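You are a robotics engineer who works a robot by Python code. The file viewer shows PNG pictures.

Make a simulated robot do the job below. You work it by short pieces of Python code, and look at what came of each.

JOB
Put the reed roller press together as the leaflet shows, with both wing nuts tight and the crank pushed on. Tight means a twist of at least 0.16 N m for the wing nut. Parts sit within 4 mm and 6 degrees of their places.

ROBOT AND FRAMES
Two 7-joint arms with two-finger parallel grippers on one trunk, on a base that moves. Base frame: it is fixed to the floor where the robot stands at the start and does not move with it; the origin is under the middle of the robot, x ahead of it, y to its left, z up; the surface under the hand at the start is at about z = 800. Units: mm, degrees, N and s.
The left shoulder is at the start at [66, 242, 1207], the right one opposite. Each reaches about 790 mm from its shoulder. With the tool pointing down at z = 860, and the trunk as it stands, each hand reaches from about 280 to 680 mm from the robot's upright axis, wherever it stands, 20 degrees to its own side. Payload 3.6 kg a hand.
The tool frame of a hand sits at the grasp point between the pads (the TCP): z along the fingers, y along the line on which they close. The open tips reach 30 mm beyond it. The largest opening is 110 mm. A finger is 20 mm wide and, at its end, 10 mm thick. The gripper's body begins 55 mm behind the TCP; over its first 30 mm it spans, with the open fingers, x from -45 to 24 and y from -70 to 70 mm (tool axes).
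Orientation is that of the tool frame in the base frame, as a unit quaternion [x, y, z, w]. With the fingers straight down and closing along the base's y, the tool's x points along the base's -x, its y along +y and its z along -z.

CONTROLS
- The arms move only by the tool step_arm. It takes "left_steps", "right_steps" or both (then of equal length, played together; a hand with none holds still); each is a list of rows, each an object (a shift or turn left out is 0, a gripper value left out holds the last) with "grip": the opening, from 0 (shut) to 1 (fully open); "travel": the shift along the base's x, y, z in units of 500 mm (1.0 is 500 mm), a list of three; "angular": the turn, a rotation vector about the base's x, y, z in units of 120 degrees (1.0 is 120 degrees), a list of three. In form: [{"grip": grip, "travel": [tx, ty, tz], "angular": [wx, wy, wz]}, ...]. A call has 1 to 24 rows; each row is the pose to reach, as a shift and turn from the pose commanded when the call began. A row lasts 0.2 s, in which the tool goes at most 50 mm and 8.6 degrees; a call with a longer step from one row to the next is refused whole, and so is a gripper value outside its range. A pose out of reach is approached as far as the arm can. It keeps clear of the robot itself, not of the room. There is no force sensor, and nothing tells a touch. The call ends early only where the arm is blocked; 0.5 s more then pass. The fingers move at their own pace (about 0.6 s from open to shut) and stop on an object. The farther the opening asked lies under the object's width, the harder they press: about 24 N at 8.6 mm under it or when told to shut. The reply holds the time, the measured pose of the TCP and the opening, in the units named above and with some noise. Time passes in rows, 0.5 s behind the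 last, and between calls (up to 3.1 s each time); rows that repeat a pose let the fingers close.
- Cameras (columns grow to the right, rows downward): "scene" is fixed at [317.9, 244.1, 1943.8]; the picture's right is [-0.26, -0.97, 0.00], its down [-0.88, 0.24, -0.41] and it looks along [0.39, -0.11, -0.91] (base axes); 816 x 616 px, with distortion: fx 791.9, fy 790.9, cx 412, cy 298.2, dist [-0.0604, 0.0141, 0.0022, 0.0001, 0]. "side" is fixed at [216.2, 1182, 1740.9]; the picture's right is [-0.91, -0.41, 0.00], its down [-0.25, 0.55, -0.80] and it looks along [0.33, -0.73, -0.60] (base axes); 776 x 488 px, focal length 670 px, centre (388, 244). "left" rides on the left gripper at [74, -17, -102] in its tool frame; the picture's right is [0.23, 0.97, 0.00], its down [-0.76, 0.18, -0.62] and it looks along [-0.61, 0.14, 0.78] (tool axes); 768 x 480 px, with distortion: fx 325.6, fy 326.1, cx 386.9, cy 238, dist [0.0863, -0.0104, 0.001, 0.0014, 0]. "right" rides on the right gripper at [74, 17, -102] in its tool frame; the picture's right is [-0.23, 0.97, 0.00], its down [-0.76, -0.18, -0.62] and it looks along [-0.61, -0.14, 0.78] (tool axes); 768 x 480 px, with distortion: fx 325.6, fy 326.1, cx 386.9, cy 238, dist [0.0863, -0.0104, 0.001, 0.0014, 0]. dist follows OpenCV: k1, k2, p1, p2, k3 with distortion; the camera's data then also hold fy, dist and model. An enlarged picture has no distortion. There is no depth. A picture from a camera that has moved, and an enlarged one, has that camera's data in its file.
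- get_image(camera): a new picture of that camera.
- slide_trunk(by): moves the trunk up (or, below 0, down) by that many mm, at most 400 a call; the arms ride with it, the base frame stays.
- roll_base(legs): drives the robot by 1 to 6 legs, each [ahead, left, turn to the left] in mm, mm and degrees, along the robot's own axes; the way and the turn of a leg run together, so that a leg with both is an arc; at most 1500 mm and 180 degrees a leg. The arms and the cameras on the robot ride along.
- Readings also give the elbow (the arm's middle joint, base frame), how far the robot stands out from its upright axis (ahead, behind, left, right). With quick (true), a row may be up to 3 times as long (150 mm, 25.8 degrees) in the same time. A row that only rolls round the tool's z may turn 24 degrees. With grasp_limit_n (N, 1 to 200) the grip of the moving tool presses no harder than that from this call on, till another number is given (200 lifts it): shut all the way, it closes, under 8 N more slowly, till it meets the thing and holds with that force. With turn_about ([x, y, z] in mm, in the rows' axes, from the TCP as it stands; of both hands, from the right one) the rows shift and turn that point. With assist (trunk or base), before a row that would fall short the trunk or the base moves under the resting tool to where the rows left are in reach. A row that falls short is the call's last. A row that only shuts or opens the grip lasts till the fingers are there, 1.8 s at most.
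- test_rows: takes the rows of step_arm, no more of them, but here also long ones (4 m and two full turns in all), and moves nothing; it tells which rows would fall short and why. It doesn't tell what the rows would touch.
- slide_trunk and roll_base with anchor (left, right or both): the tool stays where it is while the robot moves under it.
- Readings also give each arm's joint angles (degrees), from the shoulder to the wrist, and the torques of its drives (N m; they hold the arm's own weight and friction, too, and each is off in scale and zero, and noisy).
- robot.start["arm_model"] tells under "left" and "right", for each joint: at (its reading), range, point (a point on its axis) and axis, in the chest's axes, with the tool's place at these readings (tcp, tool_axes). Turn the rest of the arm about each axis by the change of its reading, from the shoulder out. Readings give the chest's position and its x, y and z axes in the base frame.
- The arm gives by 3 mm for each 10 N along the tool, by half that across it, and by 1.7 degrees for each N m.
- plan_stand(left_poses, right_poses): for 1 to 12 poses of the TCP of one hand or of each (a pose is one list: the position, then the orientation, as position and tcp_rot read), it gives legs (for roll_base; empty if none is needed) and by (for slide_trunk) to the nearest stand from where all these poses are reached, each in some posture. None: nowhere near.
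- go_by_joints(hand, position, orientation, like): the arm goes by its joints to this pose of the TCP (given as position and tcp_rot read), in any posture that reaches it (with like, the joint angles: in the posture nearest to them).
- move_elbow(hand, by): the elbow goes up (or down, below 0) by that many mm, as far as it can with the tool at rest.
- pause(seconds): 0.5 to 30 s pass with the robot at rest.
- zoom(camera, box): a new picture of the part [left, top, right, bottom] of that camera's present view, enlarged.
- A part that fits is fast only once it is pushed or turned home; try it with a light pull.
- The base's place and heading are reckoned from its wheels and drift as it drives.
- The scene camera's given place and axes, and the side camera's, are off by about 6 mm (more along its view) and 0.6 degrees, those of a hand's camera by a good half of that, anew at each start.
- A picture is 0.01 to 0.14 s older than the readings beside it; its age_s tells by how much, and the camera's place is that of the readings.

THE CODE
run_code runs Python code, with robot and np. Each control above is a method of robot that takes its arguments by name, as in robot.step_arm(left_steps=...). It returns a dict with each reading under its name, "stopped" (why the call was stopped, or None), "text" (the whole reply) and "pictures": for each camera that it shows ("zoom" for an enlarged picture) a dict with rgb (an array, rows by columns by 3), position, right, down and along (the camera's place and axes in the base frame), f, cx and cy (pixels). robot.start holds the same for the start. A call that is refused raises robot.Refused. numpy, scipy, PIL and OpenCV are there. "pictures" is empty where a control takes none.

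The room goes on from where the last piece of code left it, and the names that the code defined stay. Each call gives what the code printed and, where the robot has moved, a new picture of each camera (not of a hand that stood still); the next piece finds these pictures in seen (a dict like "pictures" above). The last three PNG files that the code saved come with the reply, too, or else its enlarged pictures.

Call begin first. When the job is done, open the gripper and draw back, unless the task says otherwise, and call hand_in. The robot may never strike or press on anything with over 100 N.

Request:
begin()

```text
The code runs in /workdir/runs/start0.
t: 0.0
left_position: [471.4, 355.2, 1237.2]
left_tcp_rot: [0.001, 1.0, -0.001, -0.001]
left_gripper_width: 110.0
left_joint angles: [136.1, 54.8, -105.1, 87.5, 163.9, -137.9, 85.6]
left_joint torques: [13.3, -5.48, 5.26, -2.76, 0.16, -0.01, -0.22]
left_elbow: [229.1, 480.2, 1329.5]
right_position: [411.5, -22.2, 1188.1]
right_tcp_rot: [0.0, 1.0, 0.0, 0.0]
right_gripper_width: 110.1
right_joint angles: [130.3, 15.9, -97.8, 96.5, -92.6, 107.3, -136.2]
right_joint torques: [16.88, 1.8, 5.21, -2.69, -0.26, 0.07, -0.06]
right_elbow: [325.6, -300.5, 1371.5]
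trunk travel left (down, up): [-323.0, 440.0]
robot x, y, heading: [-0.3, 2.3, 0.1]
stands out: [519.0, 277.0, 551.0, 358.0]
chest position: [47.1, 0.7, 1209.4]
chest axes: [[0.9917, 0.0, -0.1284], [0.0, 1.0, -0.0001], [0.1284, 0.0001, 0.9917]]
at 0 s; pictures: scene, right, left, side
```

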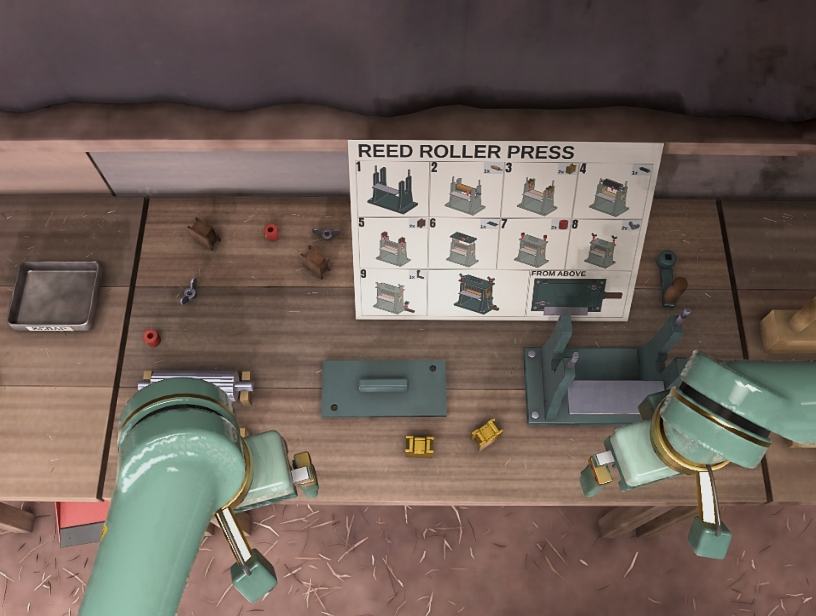

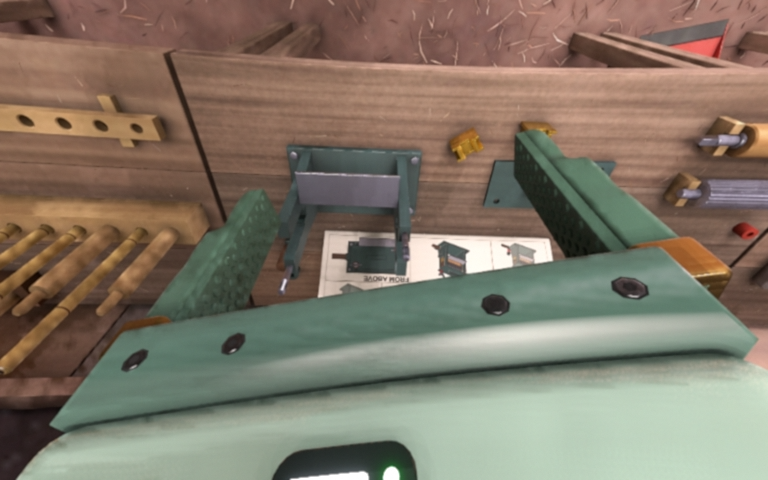

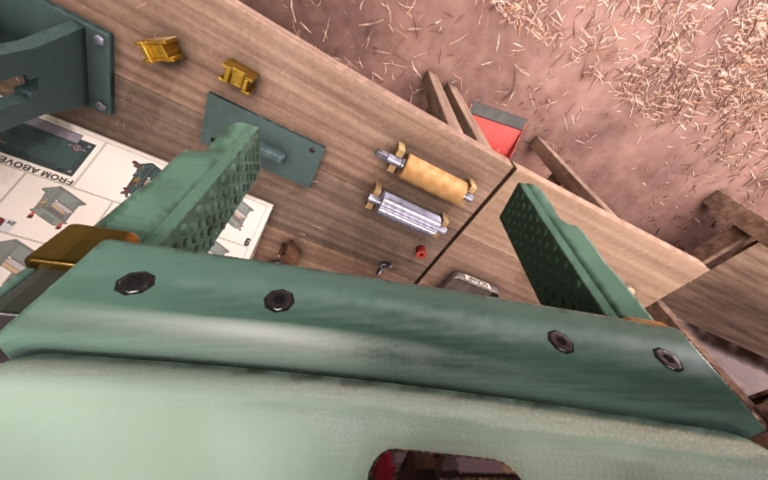

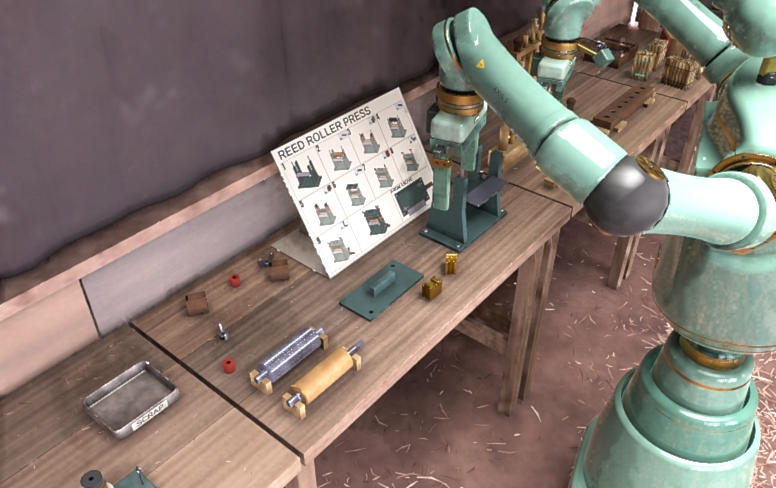

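```python
from PIL import Image
def sv(p,name):
    Image.fromarray(p['rgb']).save(name)
r=robot.zoom(camera='scene',box=[345,135,665,325]); print(r['text']); sv(r['pictures']['zoom'],'a.png')
r=robot.zoom(camera='scene',box=[352,158,507,270]); sv(r['pictures']['zoom'],'b.png')
r=robot.zoom(camera='scene',box=[500,158,660,270]); sv(r['pictures']['zoom'],'c.png')
print(robot.start.keys()); print(robot.start['arm_model'])
```

```text
2.53 times; it has an f, cx and cy of its own
dict_keys(['stopped', 'text', 't', 'left_position', 'left_tcp_rot', 'left_gripper_width', 'left_joint angles', 'left_joint torques', 'left_elbow', 'right_position', 'right_tcp_rot', 'right_gripper_width', 'right_joint angles', 'right_joint torques', 'right_elbow', 'trunk travel left (down, up)', 'robot x, y, heading', 'stands out', 'chest position', 'chest axes', 'pictures', 'arm_model'])
{'left': {'at': [136.12, 54.81, -105.08, 87.53, 163.86, -137.9, 85.64], 'range': [[-66.0, 170.0], [-23.0, 147.0], [-147.0, 147.0], [2.0, 144.0], [-164.0, 164.0], [-164.0, 164.0], [-172.0, 172.0]], 'point': [[19.3, 173.5, 0.2], [19.3, 241.5, 0.2], [56.7, 318.0, 39.2], [165.3, 480.3, 141.3], [245.2, 456.8, 190.4], [392.2, 354.8, 270.0], [399.3, 354.8, 215.4]], 'axis': [[0.0, -1.0, -0.0001], [-0.7212, -0.0001, 0.6927], [-0.3992, -0.8171, -0.4158], [0.5491, 0.1501, -0.8222], [-0.7507, 0.5208, -0.4064], [-0.9206, -0.0666, 0.3847], [-0.1289, 0.0, 0.9917]], 'slides': [False, False, False, False, False, False, False], 'tcp': [416.7, 354.8, 81.5], 'tool_axes': [[-0.9917, -0.0008, -0.1289], [-0.0008, 1.0, -0.0002], [0.1289, 0.0, -0.9917]]}, 'right': {'at': [130.3, 15.86, -97.81, 96.54, -92.6, 107.34, -136.2], 'range': [[-66.0, 170.0], [-23.0, 147.0], [-147.0, 147.0], [2.0, 144.0], [-164.0, 164.0], [-164.0, 164.0], [-172.0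, 172.0]], 'point': [[19.3, -173.9, 0.2], [19.3, -241.9, 0.2], [88.0, -267.5, 58.4], [256.7, -299.4, 196.5], [298.2, -214.0, 214.8], [339.1, -22.5, 214.9], [346.1, -22.5, 160.3]], 'axis': [[0.0, -1.0, -0.0001], [0.6473, 0.0001, -0.7623], [0.7333, -0.2734, 0.6226], [-0.6129, 0.1306, 0.7793], [0.2088, 0.9779, 0.0004], [-0.5307, 0.625, -0.5725], [0.1279, 0.0003, -0.9918]], 'slides': [False, False, False, False, False, False, False], 'tcp': [363.4, -22.4, 26.4], 'tool_axes': [[-0.9918, -0.0003, -0.1279], [-0.0003, 1.0, 0.0003], [0.1279, 0.0003, -0.9918]]}}
at 0 s; pictures: a.png, b.png, c.png
```

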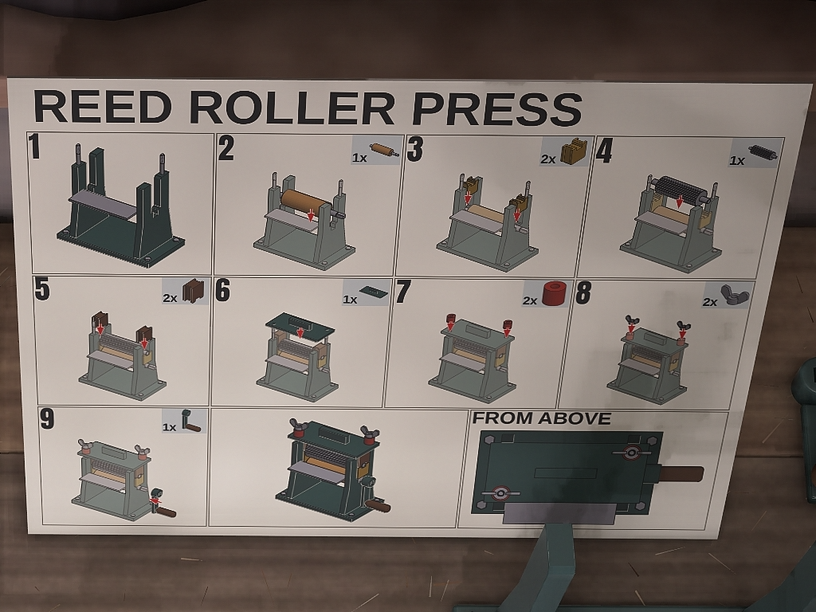

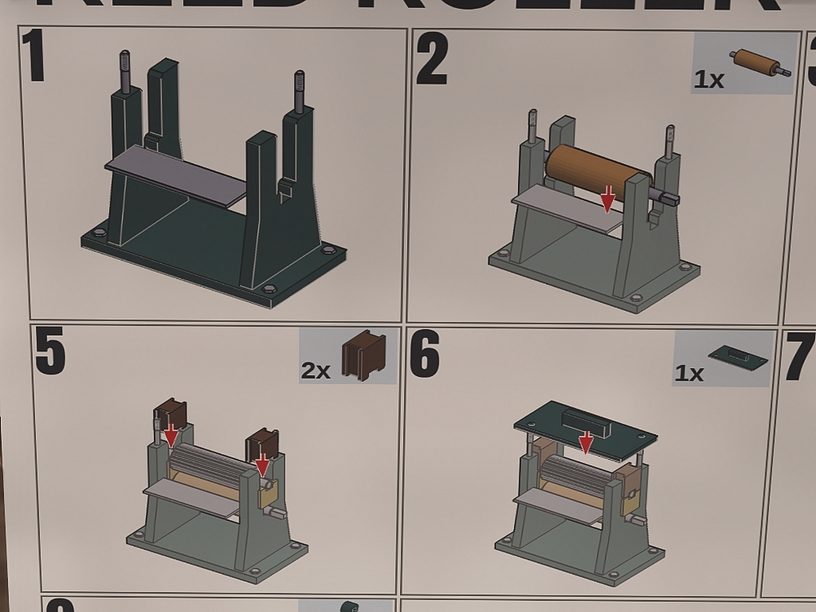

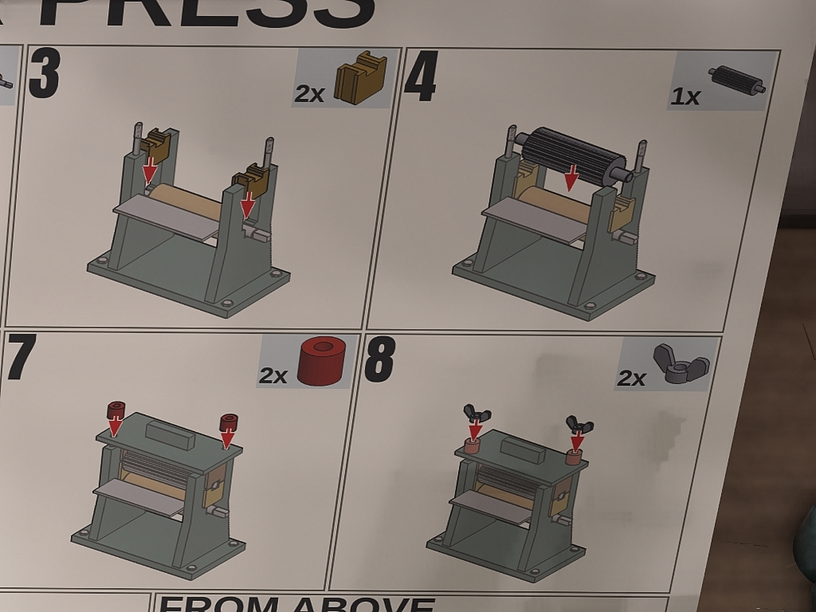

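```python
def Z(cam,box,name):
    r=robot.zoom(camera=cam,box=box); p=r['pictures']['zoom']; sv(p,name); return p
Z('scene',[352,262,512,325],'a.png')
Z('scene',[500,255,650,325],'b.png')
Z('scene',[500,290,720,450],'c.png')
```

```text
at 0 s; pictures: a.png, b.png, c.png
```

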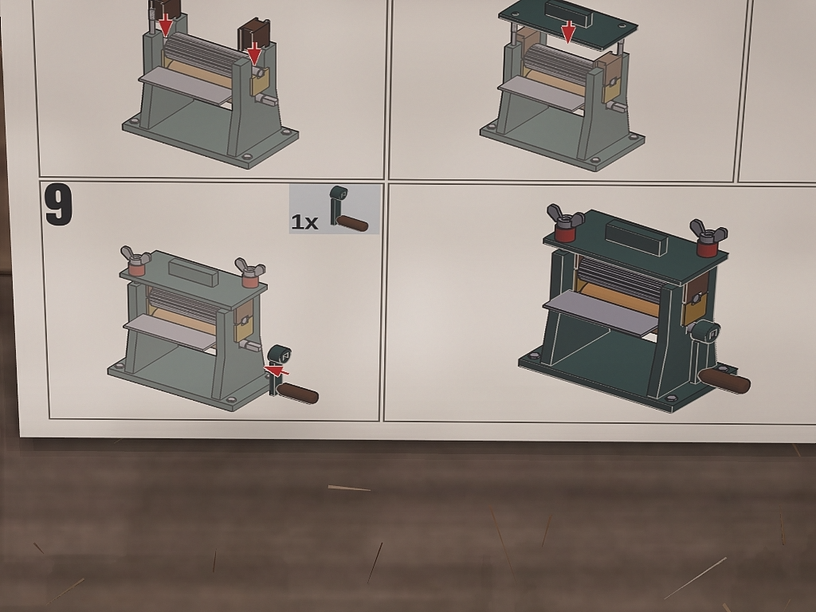

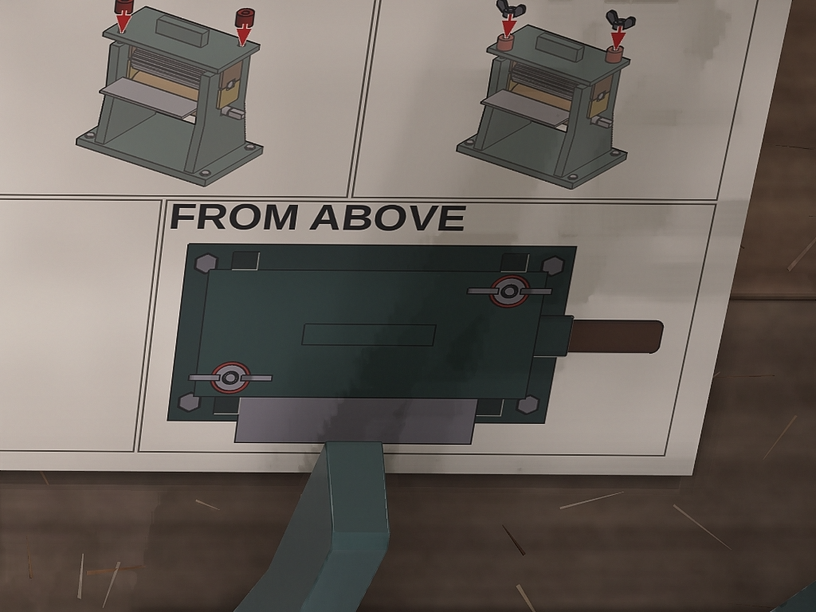

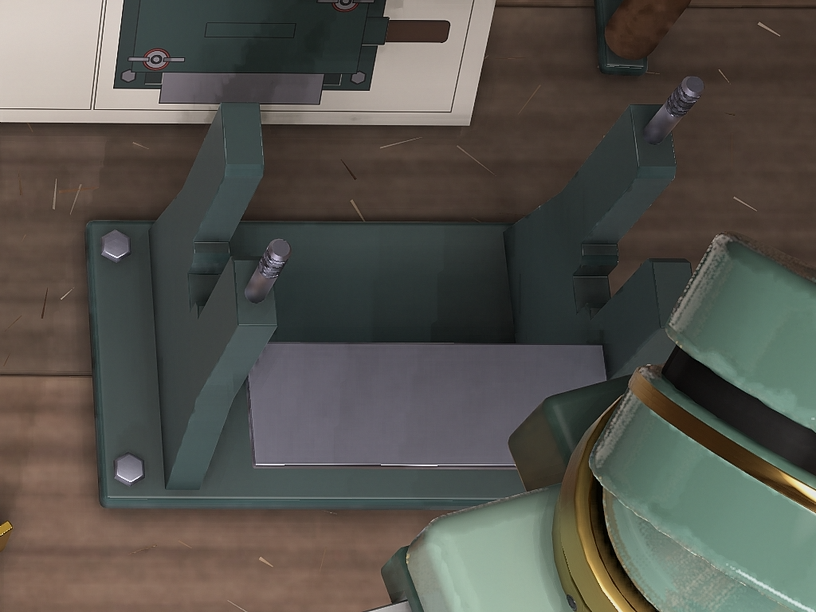

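```python
Z('scene',[130,195,350,360],'a.png')
Z('scene',[310,340,520,480],'b.png')
Z('side',[170,240,400,430],'c.png')
```

```text
at 0 s; pictures: a.png, b.png, c.png
```

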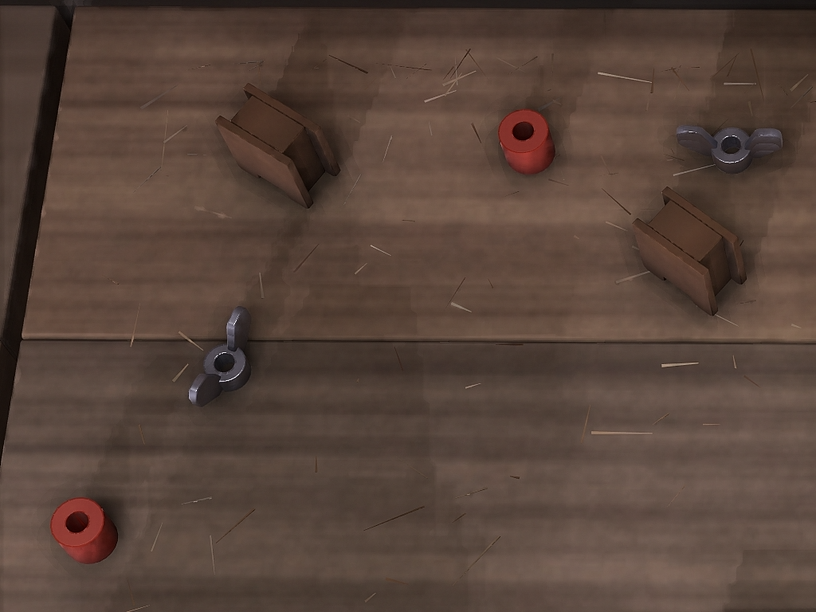

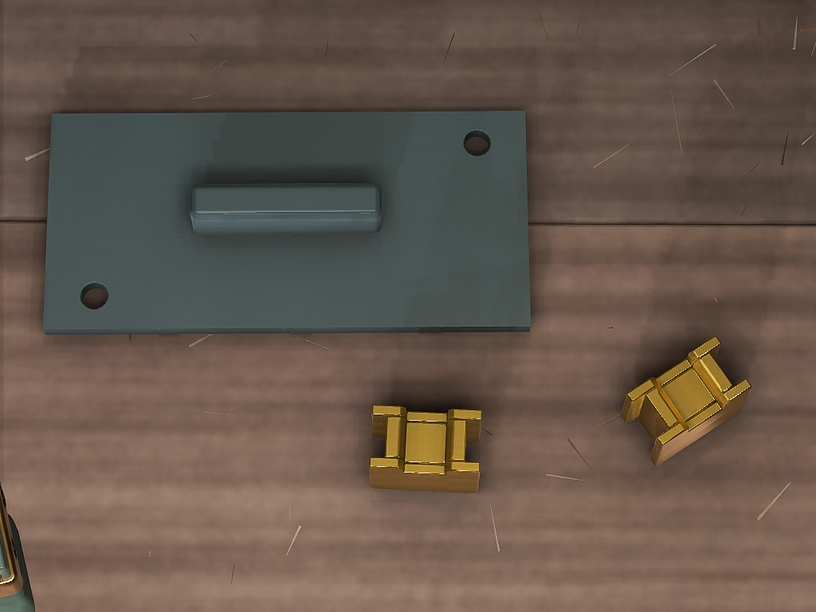

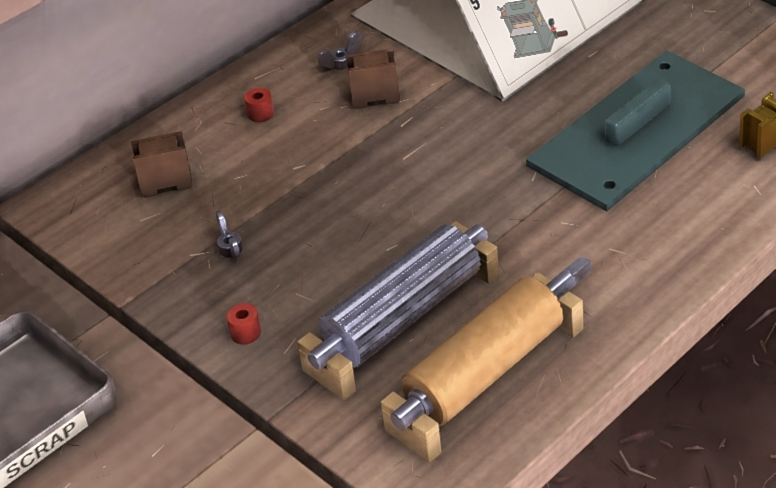

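```python
import cv2, time
from scipy.spatial.transform import Rotation as R
np.set_printoptions(precision=2,suppress=True,linewidth=160)
for k,p in robot.start['pictures'].items(): print(k,{a:b for a,b in p.items() if a!='rgb'})
p=Z('side',[400,130,540,270],'a.png'); print({a:b for a,b in p.items() if a!='rgb'})
Z('scene',[630,230,720,340],'b.png')
Z('right',[260,120,440,310],'c.png')
```

```text
scene {'position': array([ 317.9,  244.1, 1943.8]), 'right': array([-0.26, -0.97,  0.  ]), 'down': array([-0.88,  0.24, -0.41]), 'along': array([ 0.39, -0.11, -0.91]), 'f': 791.9, 'cx': 412.0, 'cy': 298.2, 'fy': 790.9, 'dist': array([-0.06,  0.01,  0.  ,  0.  ,  0.  ]), 'model': 'radial', 'age_s': 0.033}
right {'position': array([ 336.9,   -3.6, 1289.7]), 'right': array([0.23, 0.97, 0.  ]), 'down': array([ 0.76, -0.18,  0.62]), 'along': array([ 0.61, -0.14, -0.78]), 'f': 325.6, 'cx': 386.9, 'cy': 238.0, 'fy': 326.1, 'dist': array([ 0.09, -0.01,  0.  ,  0.  ,  0.  ]), 'model': 'radial', 'age_s': 0.037}
left {'position': array([ 396.4,  338.3, 1339.3]), 'right': array([-0.23,  0.97, -0.  ]), 'down': array([0.76, 0.18, 0.62]), 'along': array([ 0.61,  0.14, -0.78]), 'f': 325.6, 'cx': 386.9, 'cy': 238.0, 'fy': 326.1, 'dist': array([ 0.09, -0.01,  0.  ,  0.  ,  0.  ]), 'model': 'radial', 'age_s': 0.026}
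side {'position': array([ 216.2, 1182. , 1740.9]), 'right': array([-0.91, -0.41,  0.  ]), 'down': array([-0.25,  0.55, -0.8 ]), 'along': array([ 0.33, -0.73, -0.6 ]), 'f': 670.4, 'cx': 388.0, 'cy': 244.0, 'age_s': 0.042}
{'position': array([ 216.2, 1182. , 1740.9]), 'right': array([-0.91, -0.41,  0.  ]), 'down': array([-0.25,  0.55, -0.8 ]), 'along': array([ 0.33, -0.73, -0.6 ]), 'f': 2336.8, 'cx': 102.2, 'cy': 397.4, 'age_s': 0.042}
at 0 s; pictures: a.png, b.png, c.png
```

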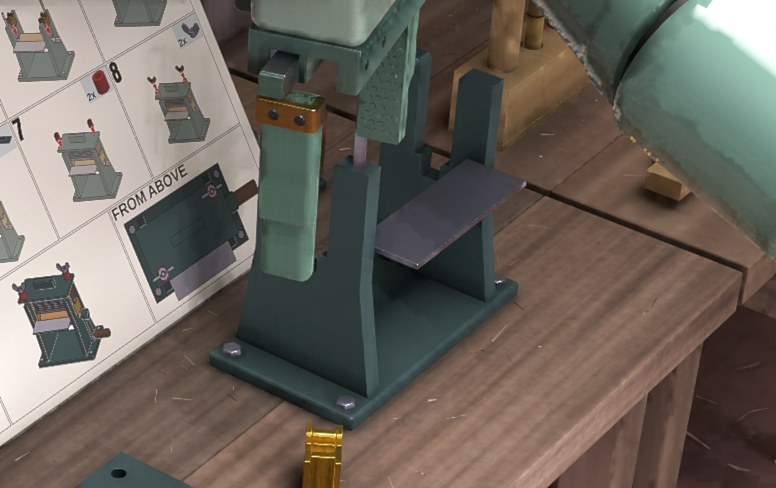

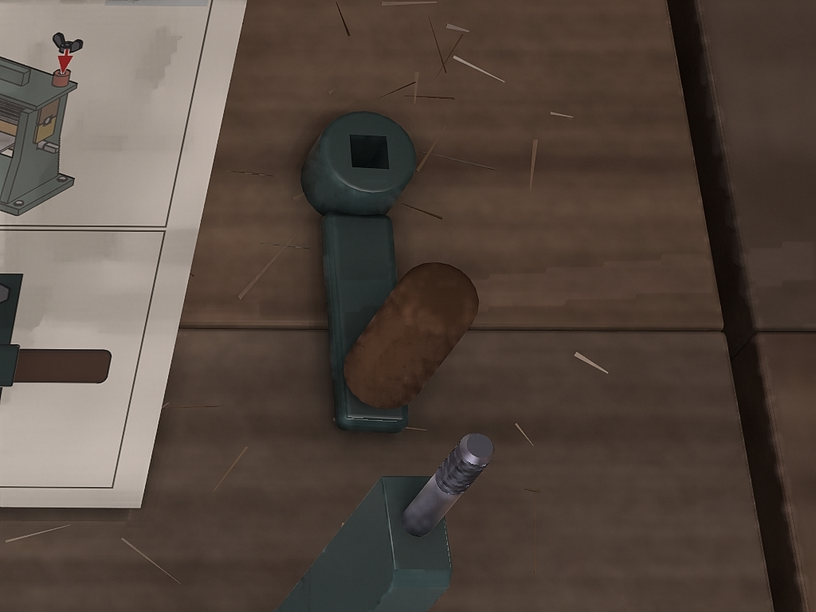

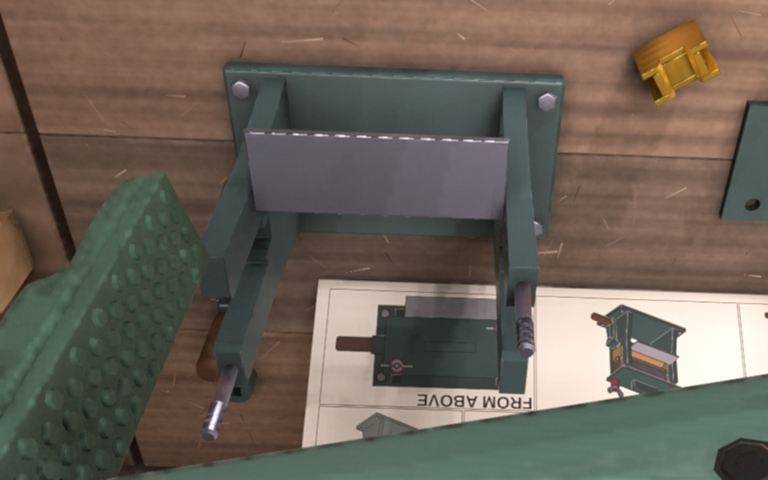

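```python
def K_(p):
    return np.array([[p['f'],0,p['cx']],[0,p.get('fy',p['f']),p['cy']],[0,0,1.]]), np.array(p.get('dist',np.zeros(5)),float)
def Rc(p): return np.array([p['right'],p['down'],p['along']]).T
def ray(p,u,v):
    K,d=K_(p)
    xy=cv2.undistortPointsIter(np.array([[[u,v]]],float),K,d,None,None,(cv2.TERM_CRITERIA_COUNT|cv2.TERM_CRITERIA_EPS,50,1e-9))[0,0]
    w=Rc(p)@np.array([xy[0],xy[1],1]); return np.array(p['position'],float), w/np.linalg.norm(w)
def proj(p,X):
    X=np.atleast_2d(np.array(X,float)); K,d=K_(p)
    c=(X-p['position'])@np.linalg.inv(Rc(p)).T
    o=cv2.projectPoints(c,np.zeros(3),np.zeros(3),K,d)[0][:,0]
    return o if len(o)>1 else o[0]
def onz(p,u,v,z):
    o,w=ray(p,u,v); return o+w*(z-o[2])/w[2]
def tri(*obs):
    A=np.zeros((3,3));b=np.zeros(3);rs=[]
    for p,u,v in obs:
        o,w=ray(p,u,v);M=np.eye(3)-np.outer(w,w);A+=M;b+=M@o;rs.append((o,M))
    X=np.linalg.solve(A,b); return X,[round(float(np.linalg.norm(M@(X-o))),1) for o,M in rs]
S=robot.start['pictures']
np.set_printoptions(precision=4)
for k in S: print(k,Rc(S[k]).T, S[k].get('dist'))
np.set_printoptions(precision=1)
zf=Z('scene',[500,290,720,450],'a.png'); zr=Z('right',[260,120,440,310],'b.png'); zs=Z('side',[400,130,540,270],'c.png')
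print('bolt FL',tri((zf,129,467),(zr,547,101),(zs,346,400)))
print('bolt BL',tri((zf,115,244),(zs,232,347)))
print('bolt FR',tri((zr,240,89),(zs,500,283)))
print('stud L',tri((zf,279,249),(zr,527,350)))
print('stud R',tri((zf,693,85),(zr,209,436)))
za=Z('scene',[130,195,350,360],'a.png');zb=Z('scene',[310,340,520,480],'a.png');zc=Z('side',[170,240,400,430],'a.png')
print('red1',tri((za,523,131),(zc,258,95)))
print('red2',tri((za,77,522),(zc,243,314)))
print('hole1',tri((zb,94,295),(zc,609,184)))
print('hole2',tri((zb,477,142),(zc,664,66)))
print('nut1',tri((za,731,144),(zc,341,55)))
print('nut2',tri((za,224,362),(zc,229,241)))
```

```text
scene [[-0.2595 -0.9657  0.    ]
 [-0.882   0.237  -0.4073]
 [ 0.3933 -0.1057 -0.9133]] [-0.0604  0.0141  0.0022  0.0001  0.    ]
right [[ 0.2256  0.9742  0.0004]
 [ 0.7622 -0.1768  0.6227]
 [ 0.6067 -0.1402 -0.7824]] [ 0.0863 -0.0104  0.001   0.0014  0.    ]
left [[-0.2271  0.9739 -0.0004]
 [ 0.7608  0.1776  0.6243]
 [ 0.6081  0.1414 -0.7812]] [ 0.0863 -0.0104  0.001   0.0014  0.    ]
side [[-0.9099 -0.4148  0.    ]
 [-0.2502  0.5488 -0.7976]
 [ 0.3309 -0.7257 -0.6032]] None
bolt FL (array([579.1, -14.2, 798.4]), [2.5, 6.5, 4.5])
bolt BL (array([674.8, -41.5, 798.1]), [1.1, 1.1])
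bolt FR (array([ 528.8, -203. ,  789.9]), [4.5, 4.5])
stud L (array([ 591.1,  -40.6, 1008.6]), [2.2, 2.2])
stud R (array([ 612.5, -205. , 1006.8]), [0.1, 0.1])
red1 (array([984.6, 304.2, 807.3]), [1.9, 1.9])
red2 (array([847.2, 519.2, 811.4]), [1.9, 1.9])
hole1 (array([669.8, 270.4, 796.4]), [0.4, 0.4])
hole2 (array([693. , 110.5, 792.5]), [0.7, 0.7])
nut1 (array([961. , 215.7, 794.3]), [2.3, 2.3])
nut2 (array([910.8, 451.3, 798.2]), [2.3, 2.3])
at 0 s; pictures: b.png, c.png, a.png
```

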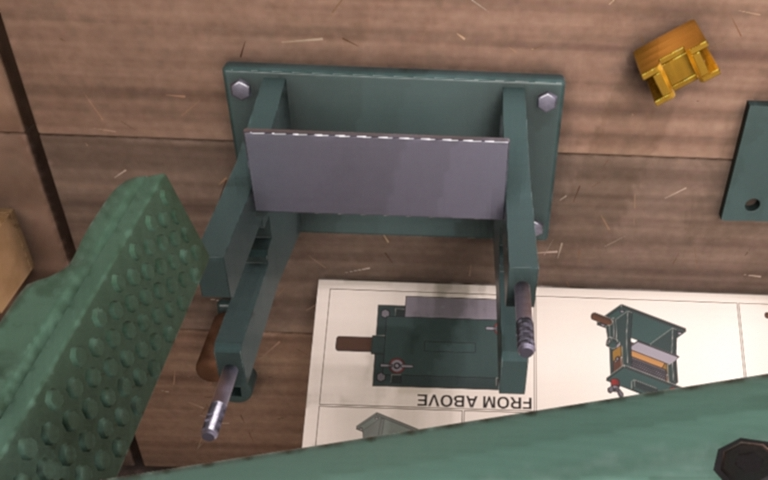

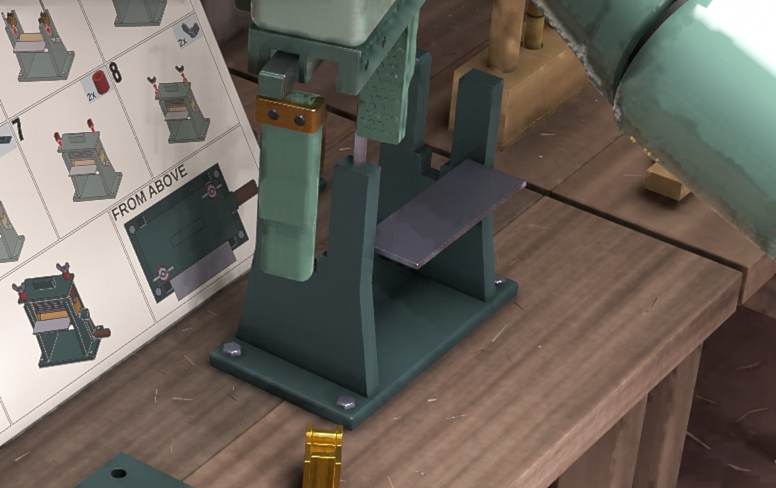

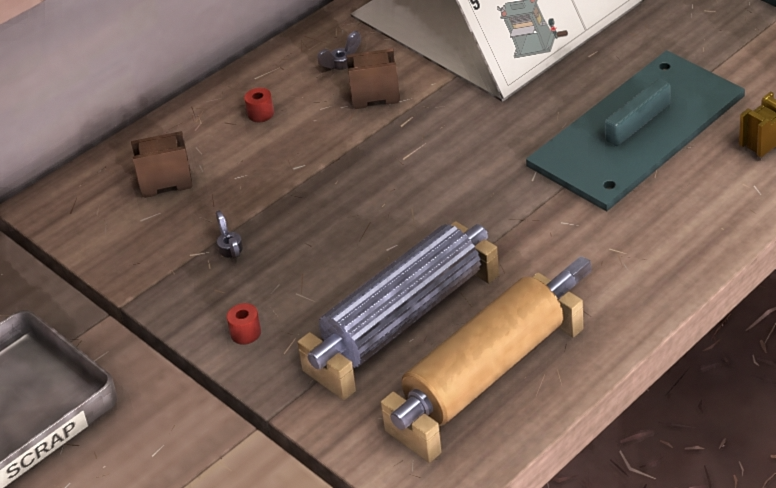

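```python
np.set_printoptions(precision=2)
TH=np.radians(-15.0)
ea=np.array([np.cos(TH),np.sin(TH),0]); eb=np.array([-np.sin(TH),np.cos(TH),0]); ez=np.array([0,0,1.])
def T2B(a,b,z): return a*ea+b*eb+z*ez
def B2T(X): X=np.array(X); return np.array([X@ea,X@eb,X[2]])
sc=S['scene']
for n,(u,v,z) in dict(edge1=(410,505,787),edge2=(700,503,787),brass1=(419,443,820),brass2=(487,431,820),brown1=(202,230,825),brown2=(314,259,825),crankhub=(668,257,810),crankh=(680,285,850),leafBL=(357,319,787),leafBR=(628,320,787),steelL=(140,386,825),steelR=(255,386,825),back=(300,197,787)).items():
    print(n,B2T(onz(sc,u,v,z)))
print('leaf top',B2T(tri((sc,348,140),(S['side'],271,150))[0]),B2T(tri((sc,663,143),(S['side'],400,88))[0]))
def qdown(yaw): return (R.from_euler('z',yaw,degrees=True)*R.from_quat([0,1,0,0]))
def P(a,b,z,yaw=-15): return list(T2B(a,b,z))+list(qdown(yaw).as_quat())
for nm,kw in dict(all=dict(left_poses=[P(872,549,815),P(872,457,815),P(870,650,825),P(540,660,830),P(585,110,1030),P(645,-35,1030)]),
   far=dict(left_poses=[P(872,549,815),P(872,457,815),P(870,650,825),P(540,660,830),P(684,721,815)]),
   farR=dict(left_poses=[P(872,549,815),P(872,457,815),P(870,650,825),P(540,660,830),P(684,721,815)],right_poses=[P(585,110,1030),P(645,-35,1030),P(613,37,900)]),
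   near=dict(left_poses=[P(540,660,830),P(610,660,830),P(585,110,1030),P(645,-35,1030),P(613,37,900)])).items():
    r=robot.plan_stand(**kw); print(nm,r['text'])
rs=[robot.pause(seconds=0.5) for i in range(6)]
for r in rs: print(r['right_position'],r['right_tcp_rot'],r['right_joint angles'],r['right_joint torques'],r['robot x, y, heading'])
```

```text
edge1 [434.29 320.79 787.  ]
edge2 [434.94 -99.   787.  ]
brass1 [516.79 307.79 820.  ]
brass2 [534.28 209.27 820.  ]
brown1 [864.2  657.27 825.  ]
brown2 [811.02 472.87 825.  ]
crankhub [822.5  -96.03 810.  ]
crankh [753.89 -93.52 850.  ]
leafBL [723.75 404.67 787.  ]
leafBR [721.78 -25.05 787.  ]
steelL [600.56 721.57 825.  ]
steelR [600.85 549.79 825.  ]
back [948.74 508.09 787.  ]
leaf top [ 873.72  403.86 1056.2 ] [ 877.18  -28.26 1044.69]
all legs: [[300.0, 225.0, 0.0], [0.0, 0.0, -60.0]]
by: -100.0
far legs: [[375.0, 150.0, 0.0], [0.0, 0.0, -30.0]]
by: 0.0
farR legs: [[375.0, 150.0, 0.0], [0.0, 0.0, -30.0]]
by: 0.0
near legs: [[300.0, 0.0, 0.0], [0.0, 0.0, -15.0]]
by: 0.0
[411.3, -21.7, 1188.6] [0.0, 1.0, 0.0, 0.0] [130.2, 15.8, -97.9, 96.4, -92.6, 107.3, -136.3] [16.45, 1.27, 5.18, -2.91, -0.28, 0.06, -0.07] [-0.3, 2.3, 0.1]
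[410.7, -23.5, 1188.9] [0.0, 1.0, 0.0, 0.0] [130.3, 15.9, -97.8, 96.6, -92.6, 107.4, -136.3] [17.17, 2.23, 5.22, -2.74, -0.26, 0.07, -0.07] [-0.3, 2.3, 0.1]
[410.8, -23.5, 1188.9] [0.0, 1.0, 0.0, 0.0] [130.3, 15.9, -97.8, 96.6, -92.6, 107.4, -136.3] [17.01, 1.82, 5.23, -2.7, -0.25, 0.07, -0.05] [-0.3, 2.3, 0.1]
[410.8, -23.5, 1188.9] [0.0, 1.0, 0.0, 0.0] [130.3, 15.9, -97.8, 96.6, -92.6, 107.4, -136.3] [16.93, 1.71, 5.31, -2.76, -0.25, 0.07, -0.06] [-0.3, 2.3, 0.1]
[410.8, -23.5, 1188.8] [0.0, 1.0, 0.0, 0.0] [130.3, 15.9, -97.8, 96.6, -92.6, 107.4, -136.3] [16.93, 1.91, 5.29, -2.72, -0.26, 0.07, -0.06] [-0.3, 2.3, 0.1]
[410.8, -23.5, 1188.9] [0.0, 1.0, 0.0, 0.0] [130.3, 15.9, -97.8, 96.6, -92.6, 107.4, -136.3] [16.95, 2.01, 5.27, -2.74, -0.25, 0.07, -0.07] [-0.3, 2.3, 0.1]
at 3 s; pictures: scene, side
```

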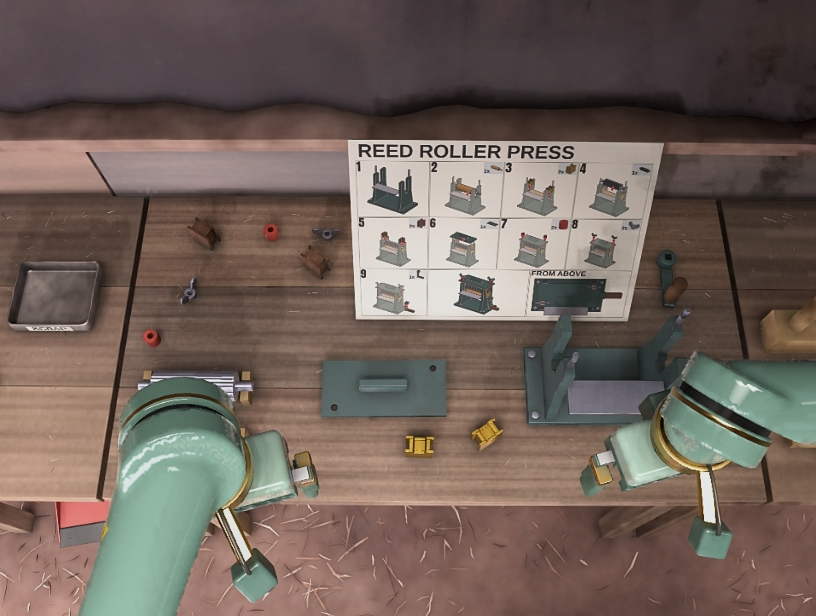

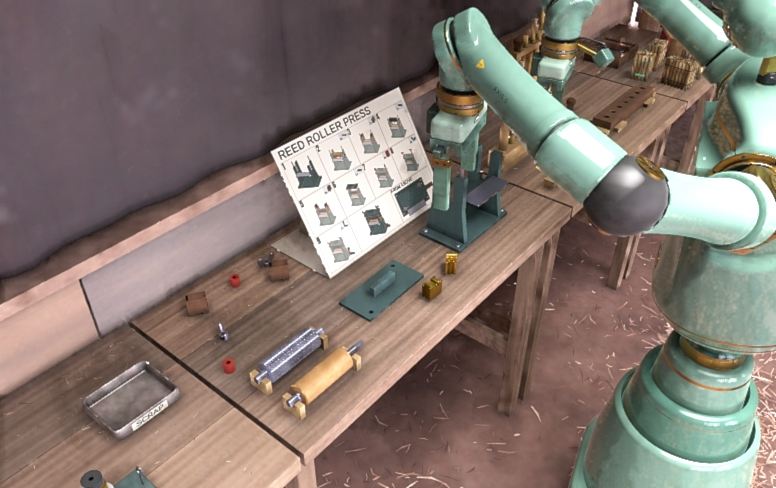

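```python
Z('side',[400,150,776,488],'a.png')
Z('left',[340,110,520,270],'b.png')
sd=S['side']
for n,(u,v,z) in dict(baseL=(575,470,250),baseL2=(585,440,250),trunkL=(655,290,900),colL=(640,380,600),leg1=(508,412,0),leg2=(610,285,0)).items(): print(n,onz(sd,u,v,z),B2T(onz(sd,u,v,z)))
for z in range(0,1400,100): print(z,proj(sd,[0,0,z]),proj(sd,[150,0,z]),proj(sd,[277,0,z]))
print(r['text'])
```

```text
baseL [203.8   59.83 250.  ] [181.37 110.54 250.  ]
baseL2 [199.04 -42.86 250.  ] [203.35  10.11 250.  ]
trunkL [154.02  91.46 900.  ] [125.1  128.21 900.  ]
colL [123.91  33.22 600.  ] [111.09  64.16 600.  ]
leg1 [ 444.54 -253.99    0.  ] [ 495.13 -130.28    0.  ]
leg2 [  254.35 -1032.9      0.  ] [ 513.02 -931.87    0.  ]
0 [638.85 533.82] [583.74 512.85] [539.29 495.94]
100 [647.37 513.56] [590.2  492.45] [544.17 475.45]
200 [656.49 491.87] [597.11 470.64] [549.39 453.59]
300 [666.27 468.6 ] [604.51 447.3 ] [554.96 430.22]
400 [676.79 443.57] [612.44 422.25] [560.92 405.18]
500 [688.14 416.57] [620.99 395.28] [567.34 378.28]
600 [700.41 387.36] [630.21 366.19] [574.24 349.31]
700 [713.74 355.67] [640.18 334.69] [581.7  318.01]
800 [728.25 321.15] [651.02 300.49] [589.78 284.11]
900 [744.11 283.41] [662.83 263.22] [598.57 247.25]
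1000 [761.53 241.97] [675.75 222.44] [608.15 207.04]
1100 [780.74 196.28] [689.95 177.64] [618.65 162.99]
1200 [802.03 145.63] [705.62 128.18] [630.2  114.53]
1300 [825.76  89.18] [723.    73.32] [642.97  60.96]
t: 3.1
left_position: [471.4, 354.9, 1236.9]
left_tcp_rot: [0.001, 1.0, -0.001, -0.001]
left_gripper_width: 110.0
left_joint angles: [136.1, 54.8, -105.1, 87.5, 163.9, -137.8, 85.6]
left_joint torques: [13.4, -5.66, 5.39, -2.65, 0.13, 0.04, -0.23]
left_elbow: [228.3, 480.4, 1327.7]
right_position: [410.8, -23.5, 1188.9]
right_tcp_rot: [0.0, 1.0, 0.0, 0.0]
right_gripper_width: 110.1
right_joint angles: [130.3, 15.9, -97.8, 96.6, -92.6, 107.4, -136.3]
right_joint torques: [16.95, 2.01, 5.27, -2.74, -0.25, 0.07, -0.07]
right_elbow: [326.3, -298.6, 1369.1]
trunk travel left (down, up): [-323.0, 440.0]
robot x, y, heading: [-0.3, 2.3, 0.1]
stands out: [520.0, 277.0, 551.0, 358.0]
chest position: [47.1, 0.7, 1209.4]
chest axes: [[0.9917, 0.0, -0.1284], [0.0, 1.0, -0.0001], [0.1284, 0.0001, 0.9917]]
at 3 s; pictures: a.png, b.png
```

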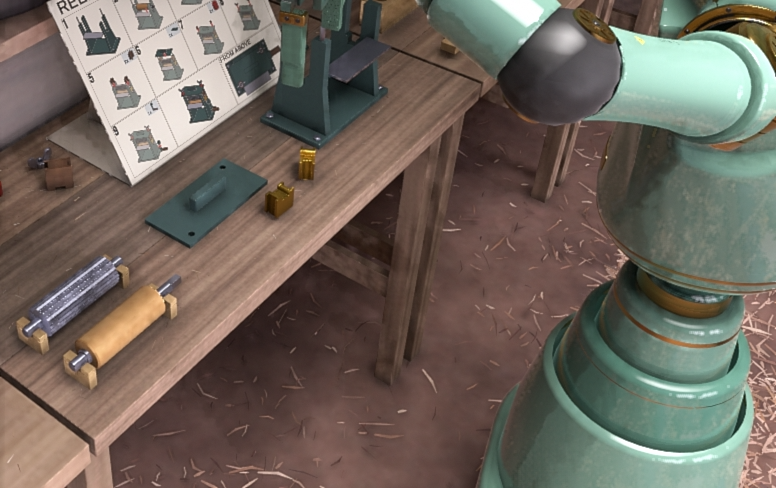

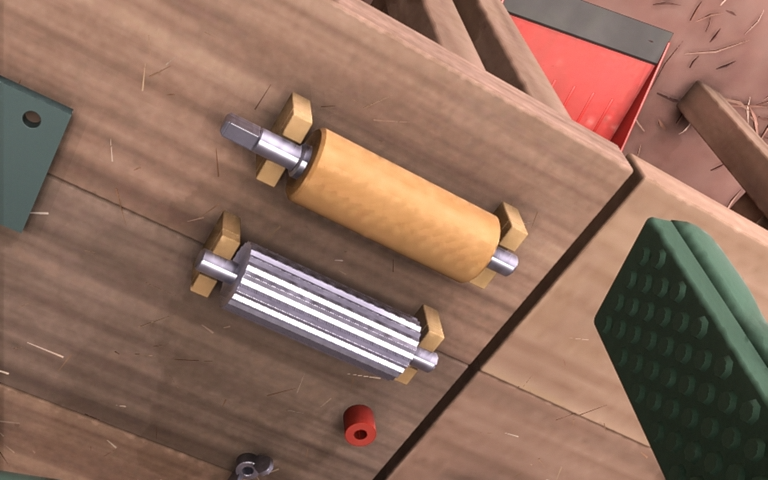

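```python
g=T2B(200,295,0); print(g)
r=robot.roll_base(legs=[[float(g[0]),float(g[1]),0],[0,0,-55]]); print(r['text'])
```

```text
[269.54 233.18   0.  ]
t: 9.4
left_position: [831.8, 54.8, 1235.1]
left_tcp_rot: [0.458, 0.889, 0.0, -0.001]
left_gripper_width: 110.0
left_joint angles: [136.1, 54.7, -105.1, 87.5, 163.9, -137.9, 85.7]
left_joint torques: [13.24, -5.04, 5.65, -2.82, 0.08, 0.04, -0.23]
left_elbow: [791.9, 326.6, 1327.8]
right_position: [490.0, -115.1, 1188.7]
right_tcp_rot: [0.458, 0.889, 0.001, 0.0]
right_gripper_width: 110.1
right_joint angles: [130.3, 15.9, -97.8, 96.6, -92.6, 107.3, -136.2]
right_joint torques: [17.17, 1.09, 5.26, -2.83, -0.25, 0.11, -0.06]
right_elbow: [215.7, -208.3, 1371.4]
trunk travel left (down, up): [-323.0, 440.0]
robot x, y, heading: [269.5, 228.8, -54.6]
stands out: [520.0, 296.0, 550.0, 359.0]
chest position: [296.8, 193.4, 1209.9]
chest axes: [[0.5749, -0.808, -0.1285], [0.8148, 0.5797, 0.0002], [0.0743, -0.1048, 0.9917]]
at 9 s; pictures: scene, right, left, side
```

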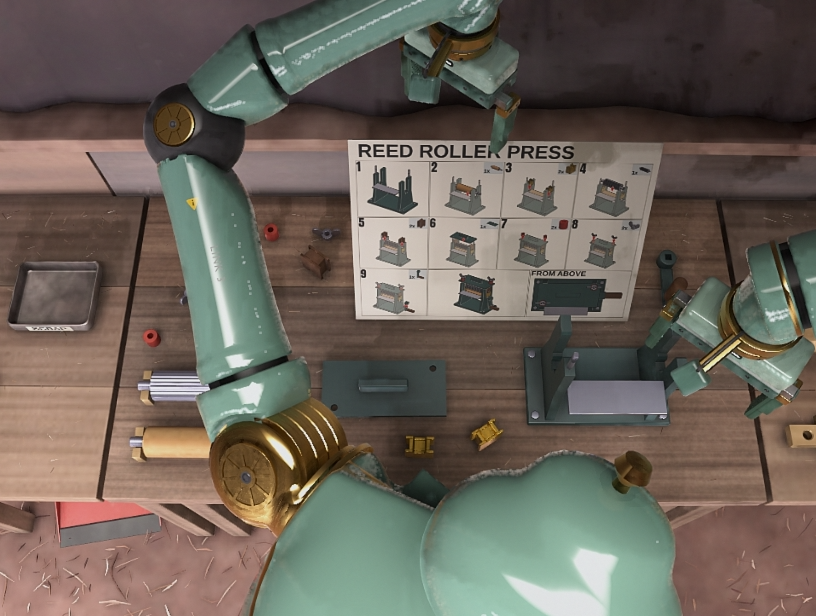

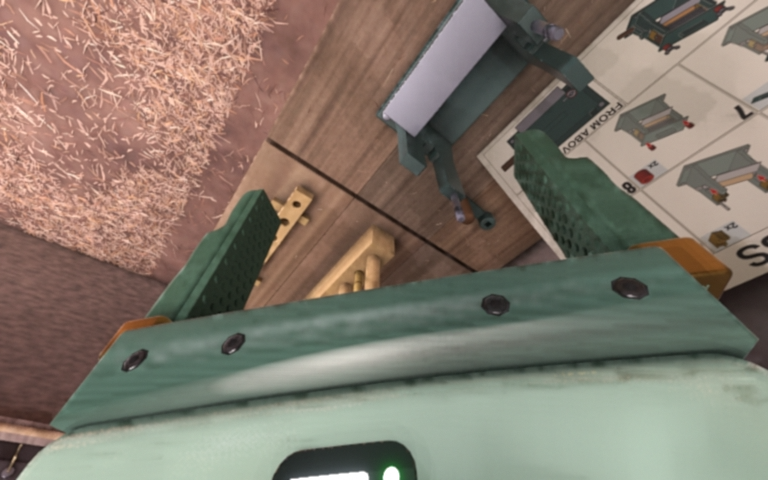

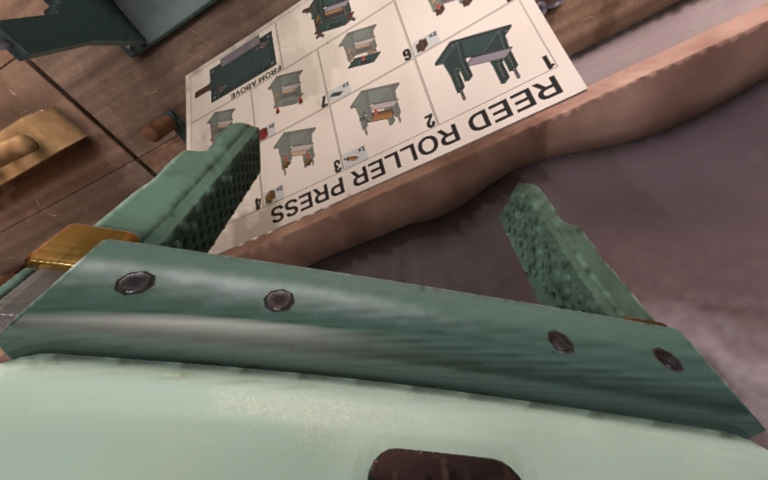

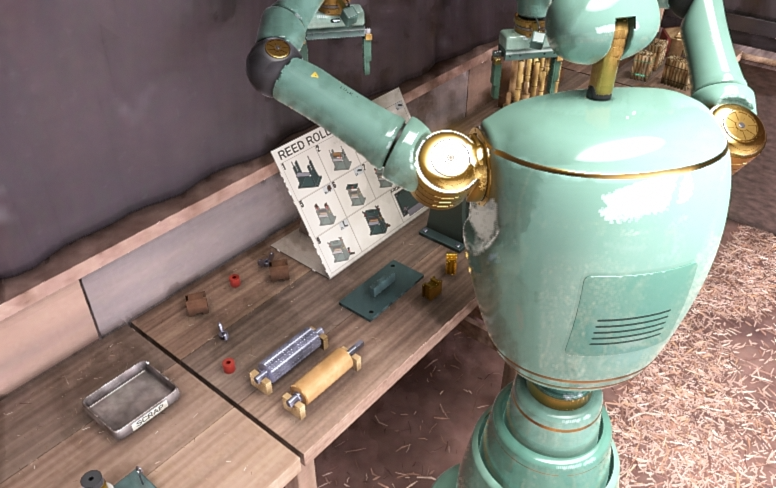

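```python
from scipy.optimize import least_squares
AM=robot.start['arm_model']
LAST={'r':r}
def upd(r):
    if 'left_position' in r: LAST['r']=r
    return r
def rd(): return LAST['r']
def pose(h,r=None):
    r=r or rd(); return np.array(r[h+'_position'],float), R.from_quat(r[h+'_tcp_rot'])
def chest(r=None):
    r=r or rd(); return np.array(r['chest position'],float), np.array(r['chest axes'],float).T
def fk(h,q,ch=None,allp=False):
    m=AM[h]; Rm=np.eye(3); t=np.zeros(3); pts=[]
    for i in range(7):
        ax=np.array(m['axis'][i]); ax=ax/np.linalg.norm(ax); p=np.array(m['point'][i])
        pts.append(Rm@p+t)
        Ri=R.from_rotvec(ax*np.radians(q[i]-m['at'][i])).as_matrix()
        t=Rm@(p-Ri@p)+t; Rm=Rm@Ri
    X=Rm@np.array(m['tcp'])+t; A=Rm@np.array(m['tool_axes']).T
    cp,cR=ch or chest()
    if allp: return [cR@p+cp for p in pts]+[cR@X+cp]
    return cR@X+cp, R.from_matrix(cR@A)
def ik(h,X,Ro,q0=None,ch=None,w=0.02):
    q0=np.array(q0 if q0 is not None else rd()[h+'_joint angles'],float); rg=np.array(AM[h]['range'])
    q0=np.clip(q0,rg[:,0]+1.01,rg[:,1]-1.01)
    def f(q):
        x,o=fk(h,q,ch); return np.r_[x-X,np.degrees((o*Ro.inv()).as_rotvec())*3,(q-q0)*w]
    s=least_squares(f,q0,bounds=(rg[:,0]+1,rg[:,1]-1)); return s.x,np.linalg.norm(s.fun[:6])
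for h in ('left','right'): x,o=fk(h,rd()[h+'_joint angles']); print(x,pose(h)[0],np.degrees((o*pose(h)[1].inv()).as_rotvec()))
def Rt(yaw=0,tx=0,ty=0):
    "tool down, yaw relative to the bench; yaw 0: camera on the robot's side; tx,ty: tilts about the tool's own x,y"
    return qdown(-15+yaw)*R.from_euler('y',ty,degrees=True)*R.from_euler('x',tx,degrees=True)
np.set_printoptions(precision=0)
for nm,(a,b,z) in dict(red1=(872,549,815),nut1=(872,457,815),brown1=(864,657,825),wood=(525,650,830),steel=(600,635,830),plate=(609,360,820),brass1=(517,308,820),brass2=(534,209,820),studL=(585,110,1030),studR=(645,-35,1030),mid=(613,37,900),cheekR=(613,-35,940),crank=(790,-95,820)).items():
    for yaw in (-90,0,90):
        q,e=ik('left',T2B(a,b,z),Rt(yaw)); print(nm,yaw,q,round(e,1))
np.set_printoptions(precision=2)
```

```text
[ 831.11   53.35 1237.19] [ 831.8   54.8 1235.1] [-0.   -0.12 -0.01]
[ 489.3  -115.97 1189.35] [ 490.  -115.1 1188.7] [-0.06  0.02  0.  ]
red1 -90 [  89.   80. -123.   72.  120.  -60.  -48.] 0.0
red1 0 [  93.   80. -128.   72.  121.  -59.   42.] 0.0
red1 90 [  98.   79. -134.   72.  122.  -57.  131.] 0.0
nut1 -90 [  86.   73. -116.   76.  113.  -63.  -32.] 0.0
nut1 0 [  91.   72. -122.   76.  115.  -61.   57.] 0.0
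nut1 90 [  97.   71. -131.   76.  117.  -58.  146.] 0.0
brown1 -90 [  95.   87. -133.   62.  131.  -60.  -68.] 0.0
brown1 0 [  97.   87. -135.   62.  131.  -60.   22.] 0.0
brown1 90 [ 100.   87. -138.   62.  132.  -59.  112.] 0.0
wood -90 [  90.  146. -135.  130.   73.  -58.  -42.] 0.1
wood 0 [  90.  146. -135.  130.   73.  -58.   48.] 0.1
wood 90 [  90.  146. -135.  130.   73.  -58.  138.] 0.1
steel -90 [ 113.  146. -131.  124.   85.  -85.  -38.] 0.1
steel 0 [ 113.  146. -131.  124.   85.  -85.   52.] 0.0
steel 90 [ 113.  146. -131.  124.   85.  -85.  142.] 0.0
plate -90 [  86.   73. -126.  133.   71.  -71.   41.] 0.0
plate 0 [  82.   74. -122.  133.   72.  -72.  130.] 0.0
plate 90 [ 105.   78. -146.  121.   96.  -47.  171.] 63.9
brass1 -90 [  74.   55. -119.  140.   68.  -87.   71.] 0.0
brass1 0 [  68.   57. -112.  140.   69.  -90.  159.] 0.0
brass1 90 [  99.   61. -146.  122.  105.  -35.  171.] 100.2
brass2 -90 [  75.   40. -109.  125.   82.  -89.   68.] 0.0
brass2 0 [  72.   41. -106.  125.   82.  -91.  158.] 0.0
brass2 90 [ 103.   30. -146.  108.  130.  -33.  171.] 90.1
studL -90 [ 100.   33.  -90.  115.  127. -110.   67.] 0.0
studL 0 [ 114.   31. -107.  115.  127.  -91.  147.] 0.0
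studL 90 [ 142.   14. -146.  109.  163.  -50.  171.] 58.2
studR -90 [ 101.    9.  -93.   68.  129. -108.   43.] 0.0
studR 0 [ 111.    7. -111.   68.  138.  -93.  124.] 0.0
studR 90 [ 130.   -0. -146.   79.  163.  -52.  171.] 48.9
mid -90 [ 88.  20. -98.  90. 109. -94.  49.] 0.0
mid 0 [  95.   19. -108.   90.  112.  -84.  136.] 0.0
mid 90 [ 116.    6. -146.   84.  157.  -47.  171.] 48.7
cheekR -90 [ 93.   7. -98.  71. 118. -96.  43.] 0.0
cheekR 0 [ 101.    5. -112.   71.  125.  -85.  128.] 0.0
cheekR 90 [ 118.   -3. -146.   74.  163.  -50.  171.] 45.3
crank -90 [  80.   -9. -111.   11.  122.  -67.  -11.] 58.7
crank 0 [  81.   -9. -112.   11.  122.  -67.   79.] 58.7
crank 90 [  82.  -10. -133.   11.  144.  -64.  167.] 58.7
at 9 s; pictures: none, as the robot has not moved
```

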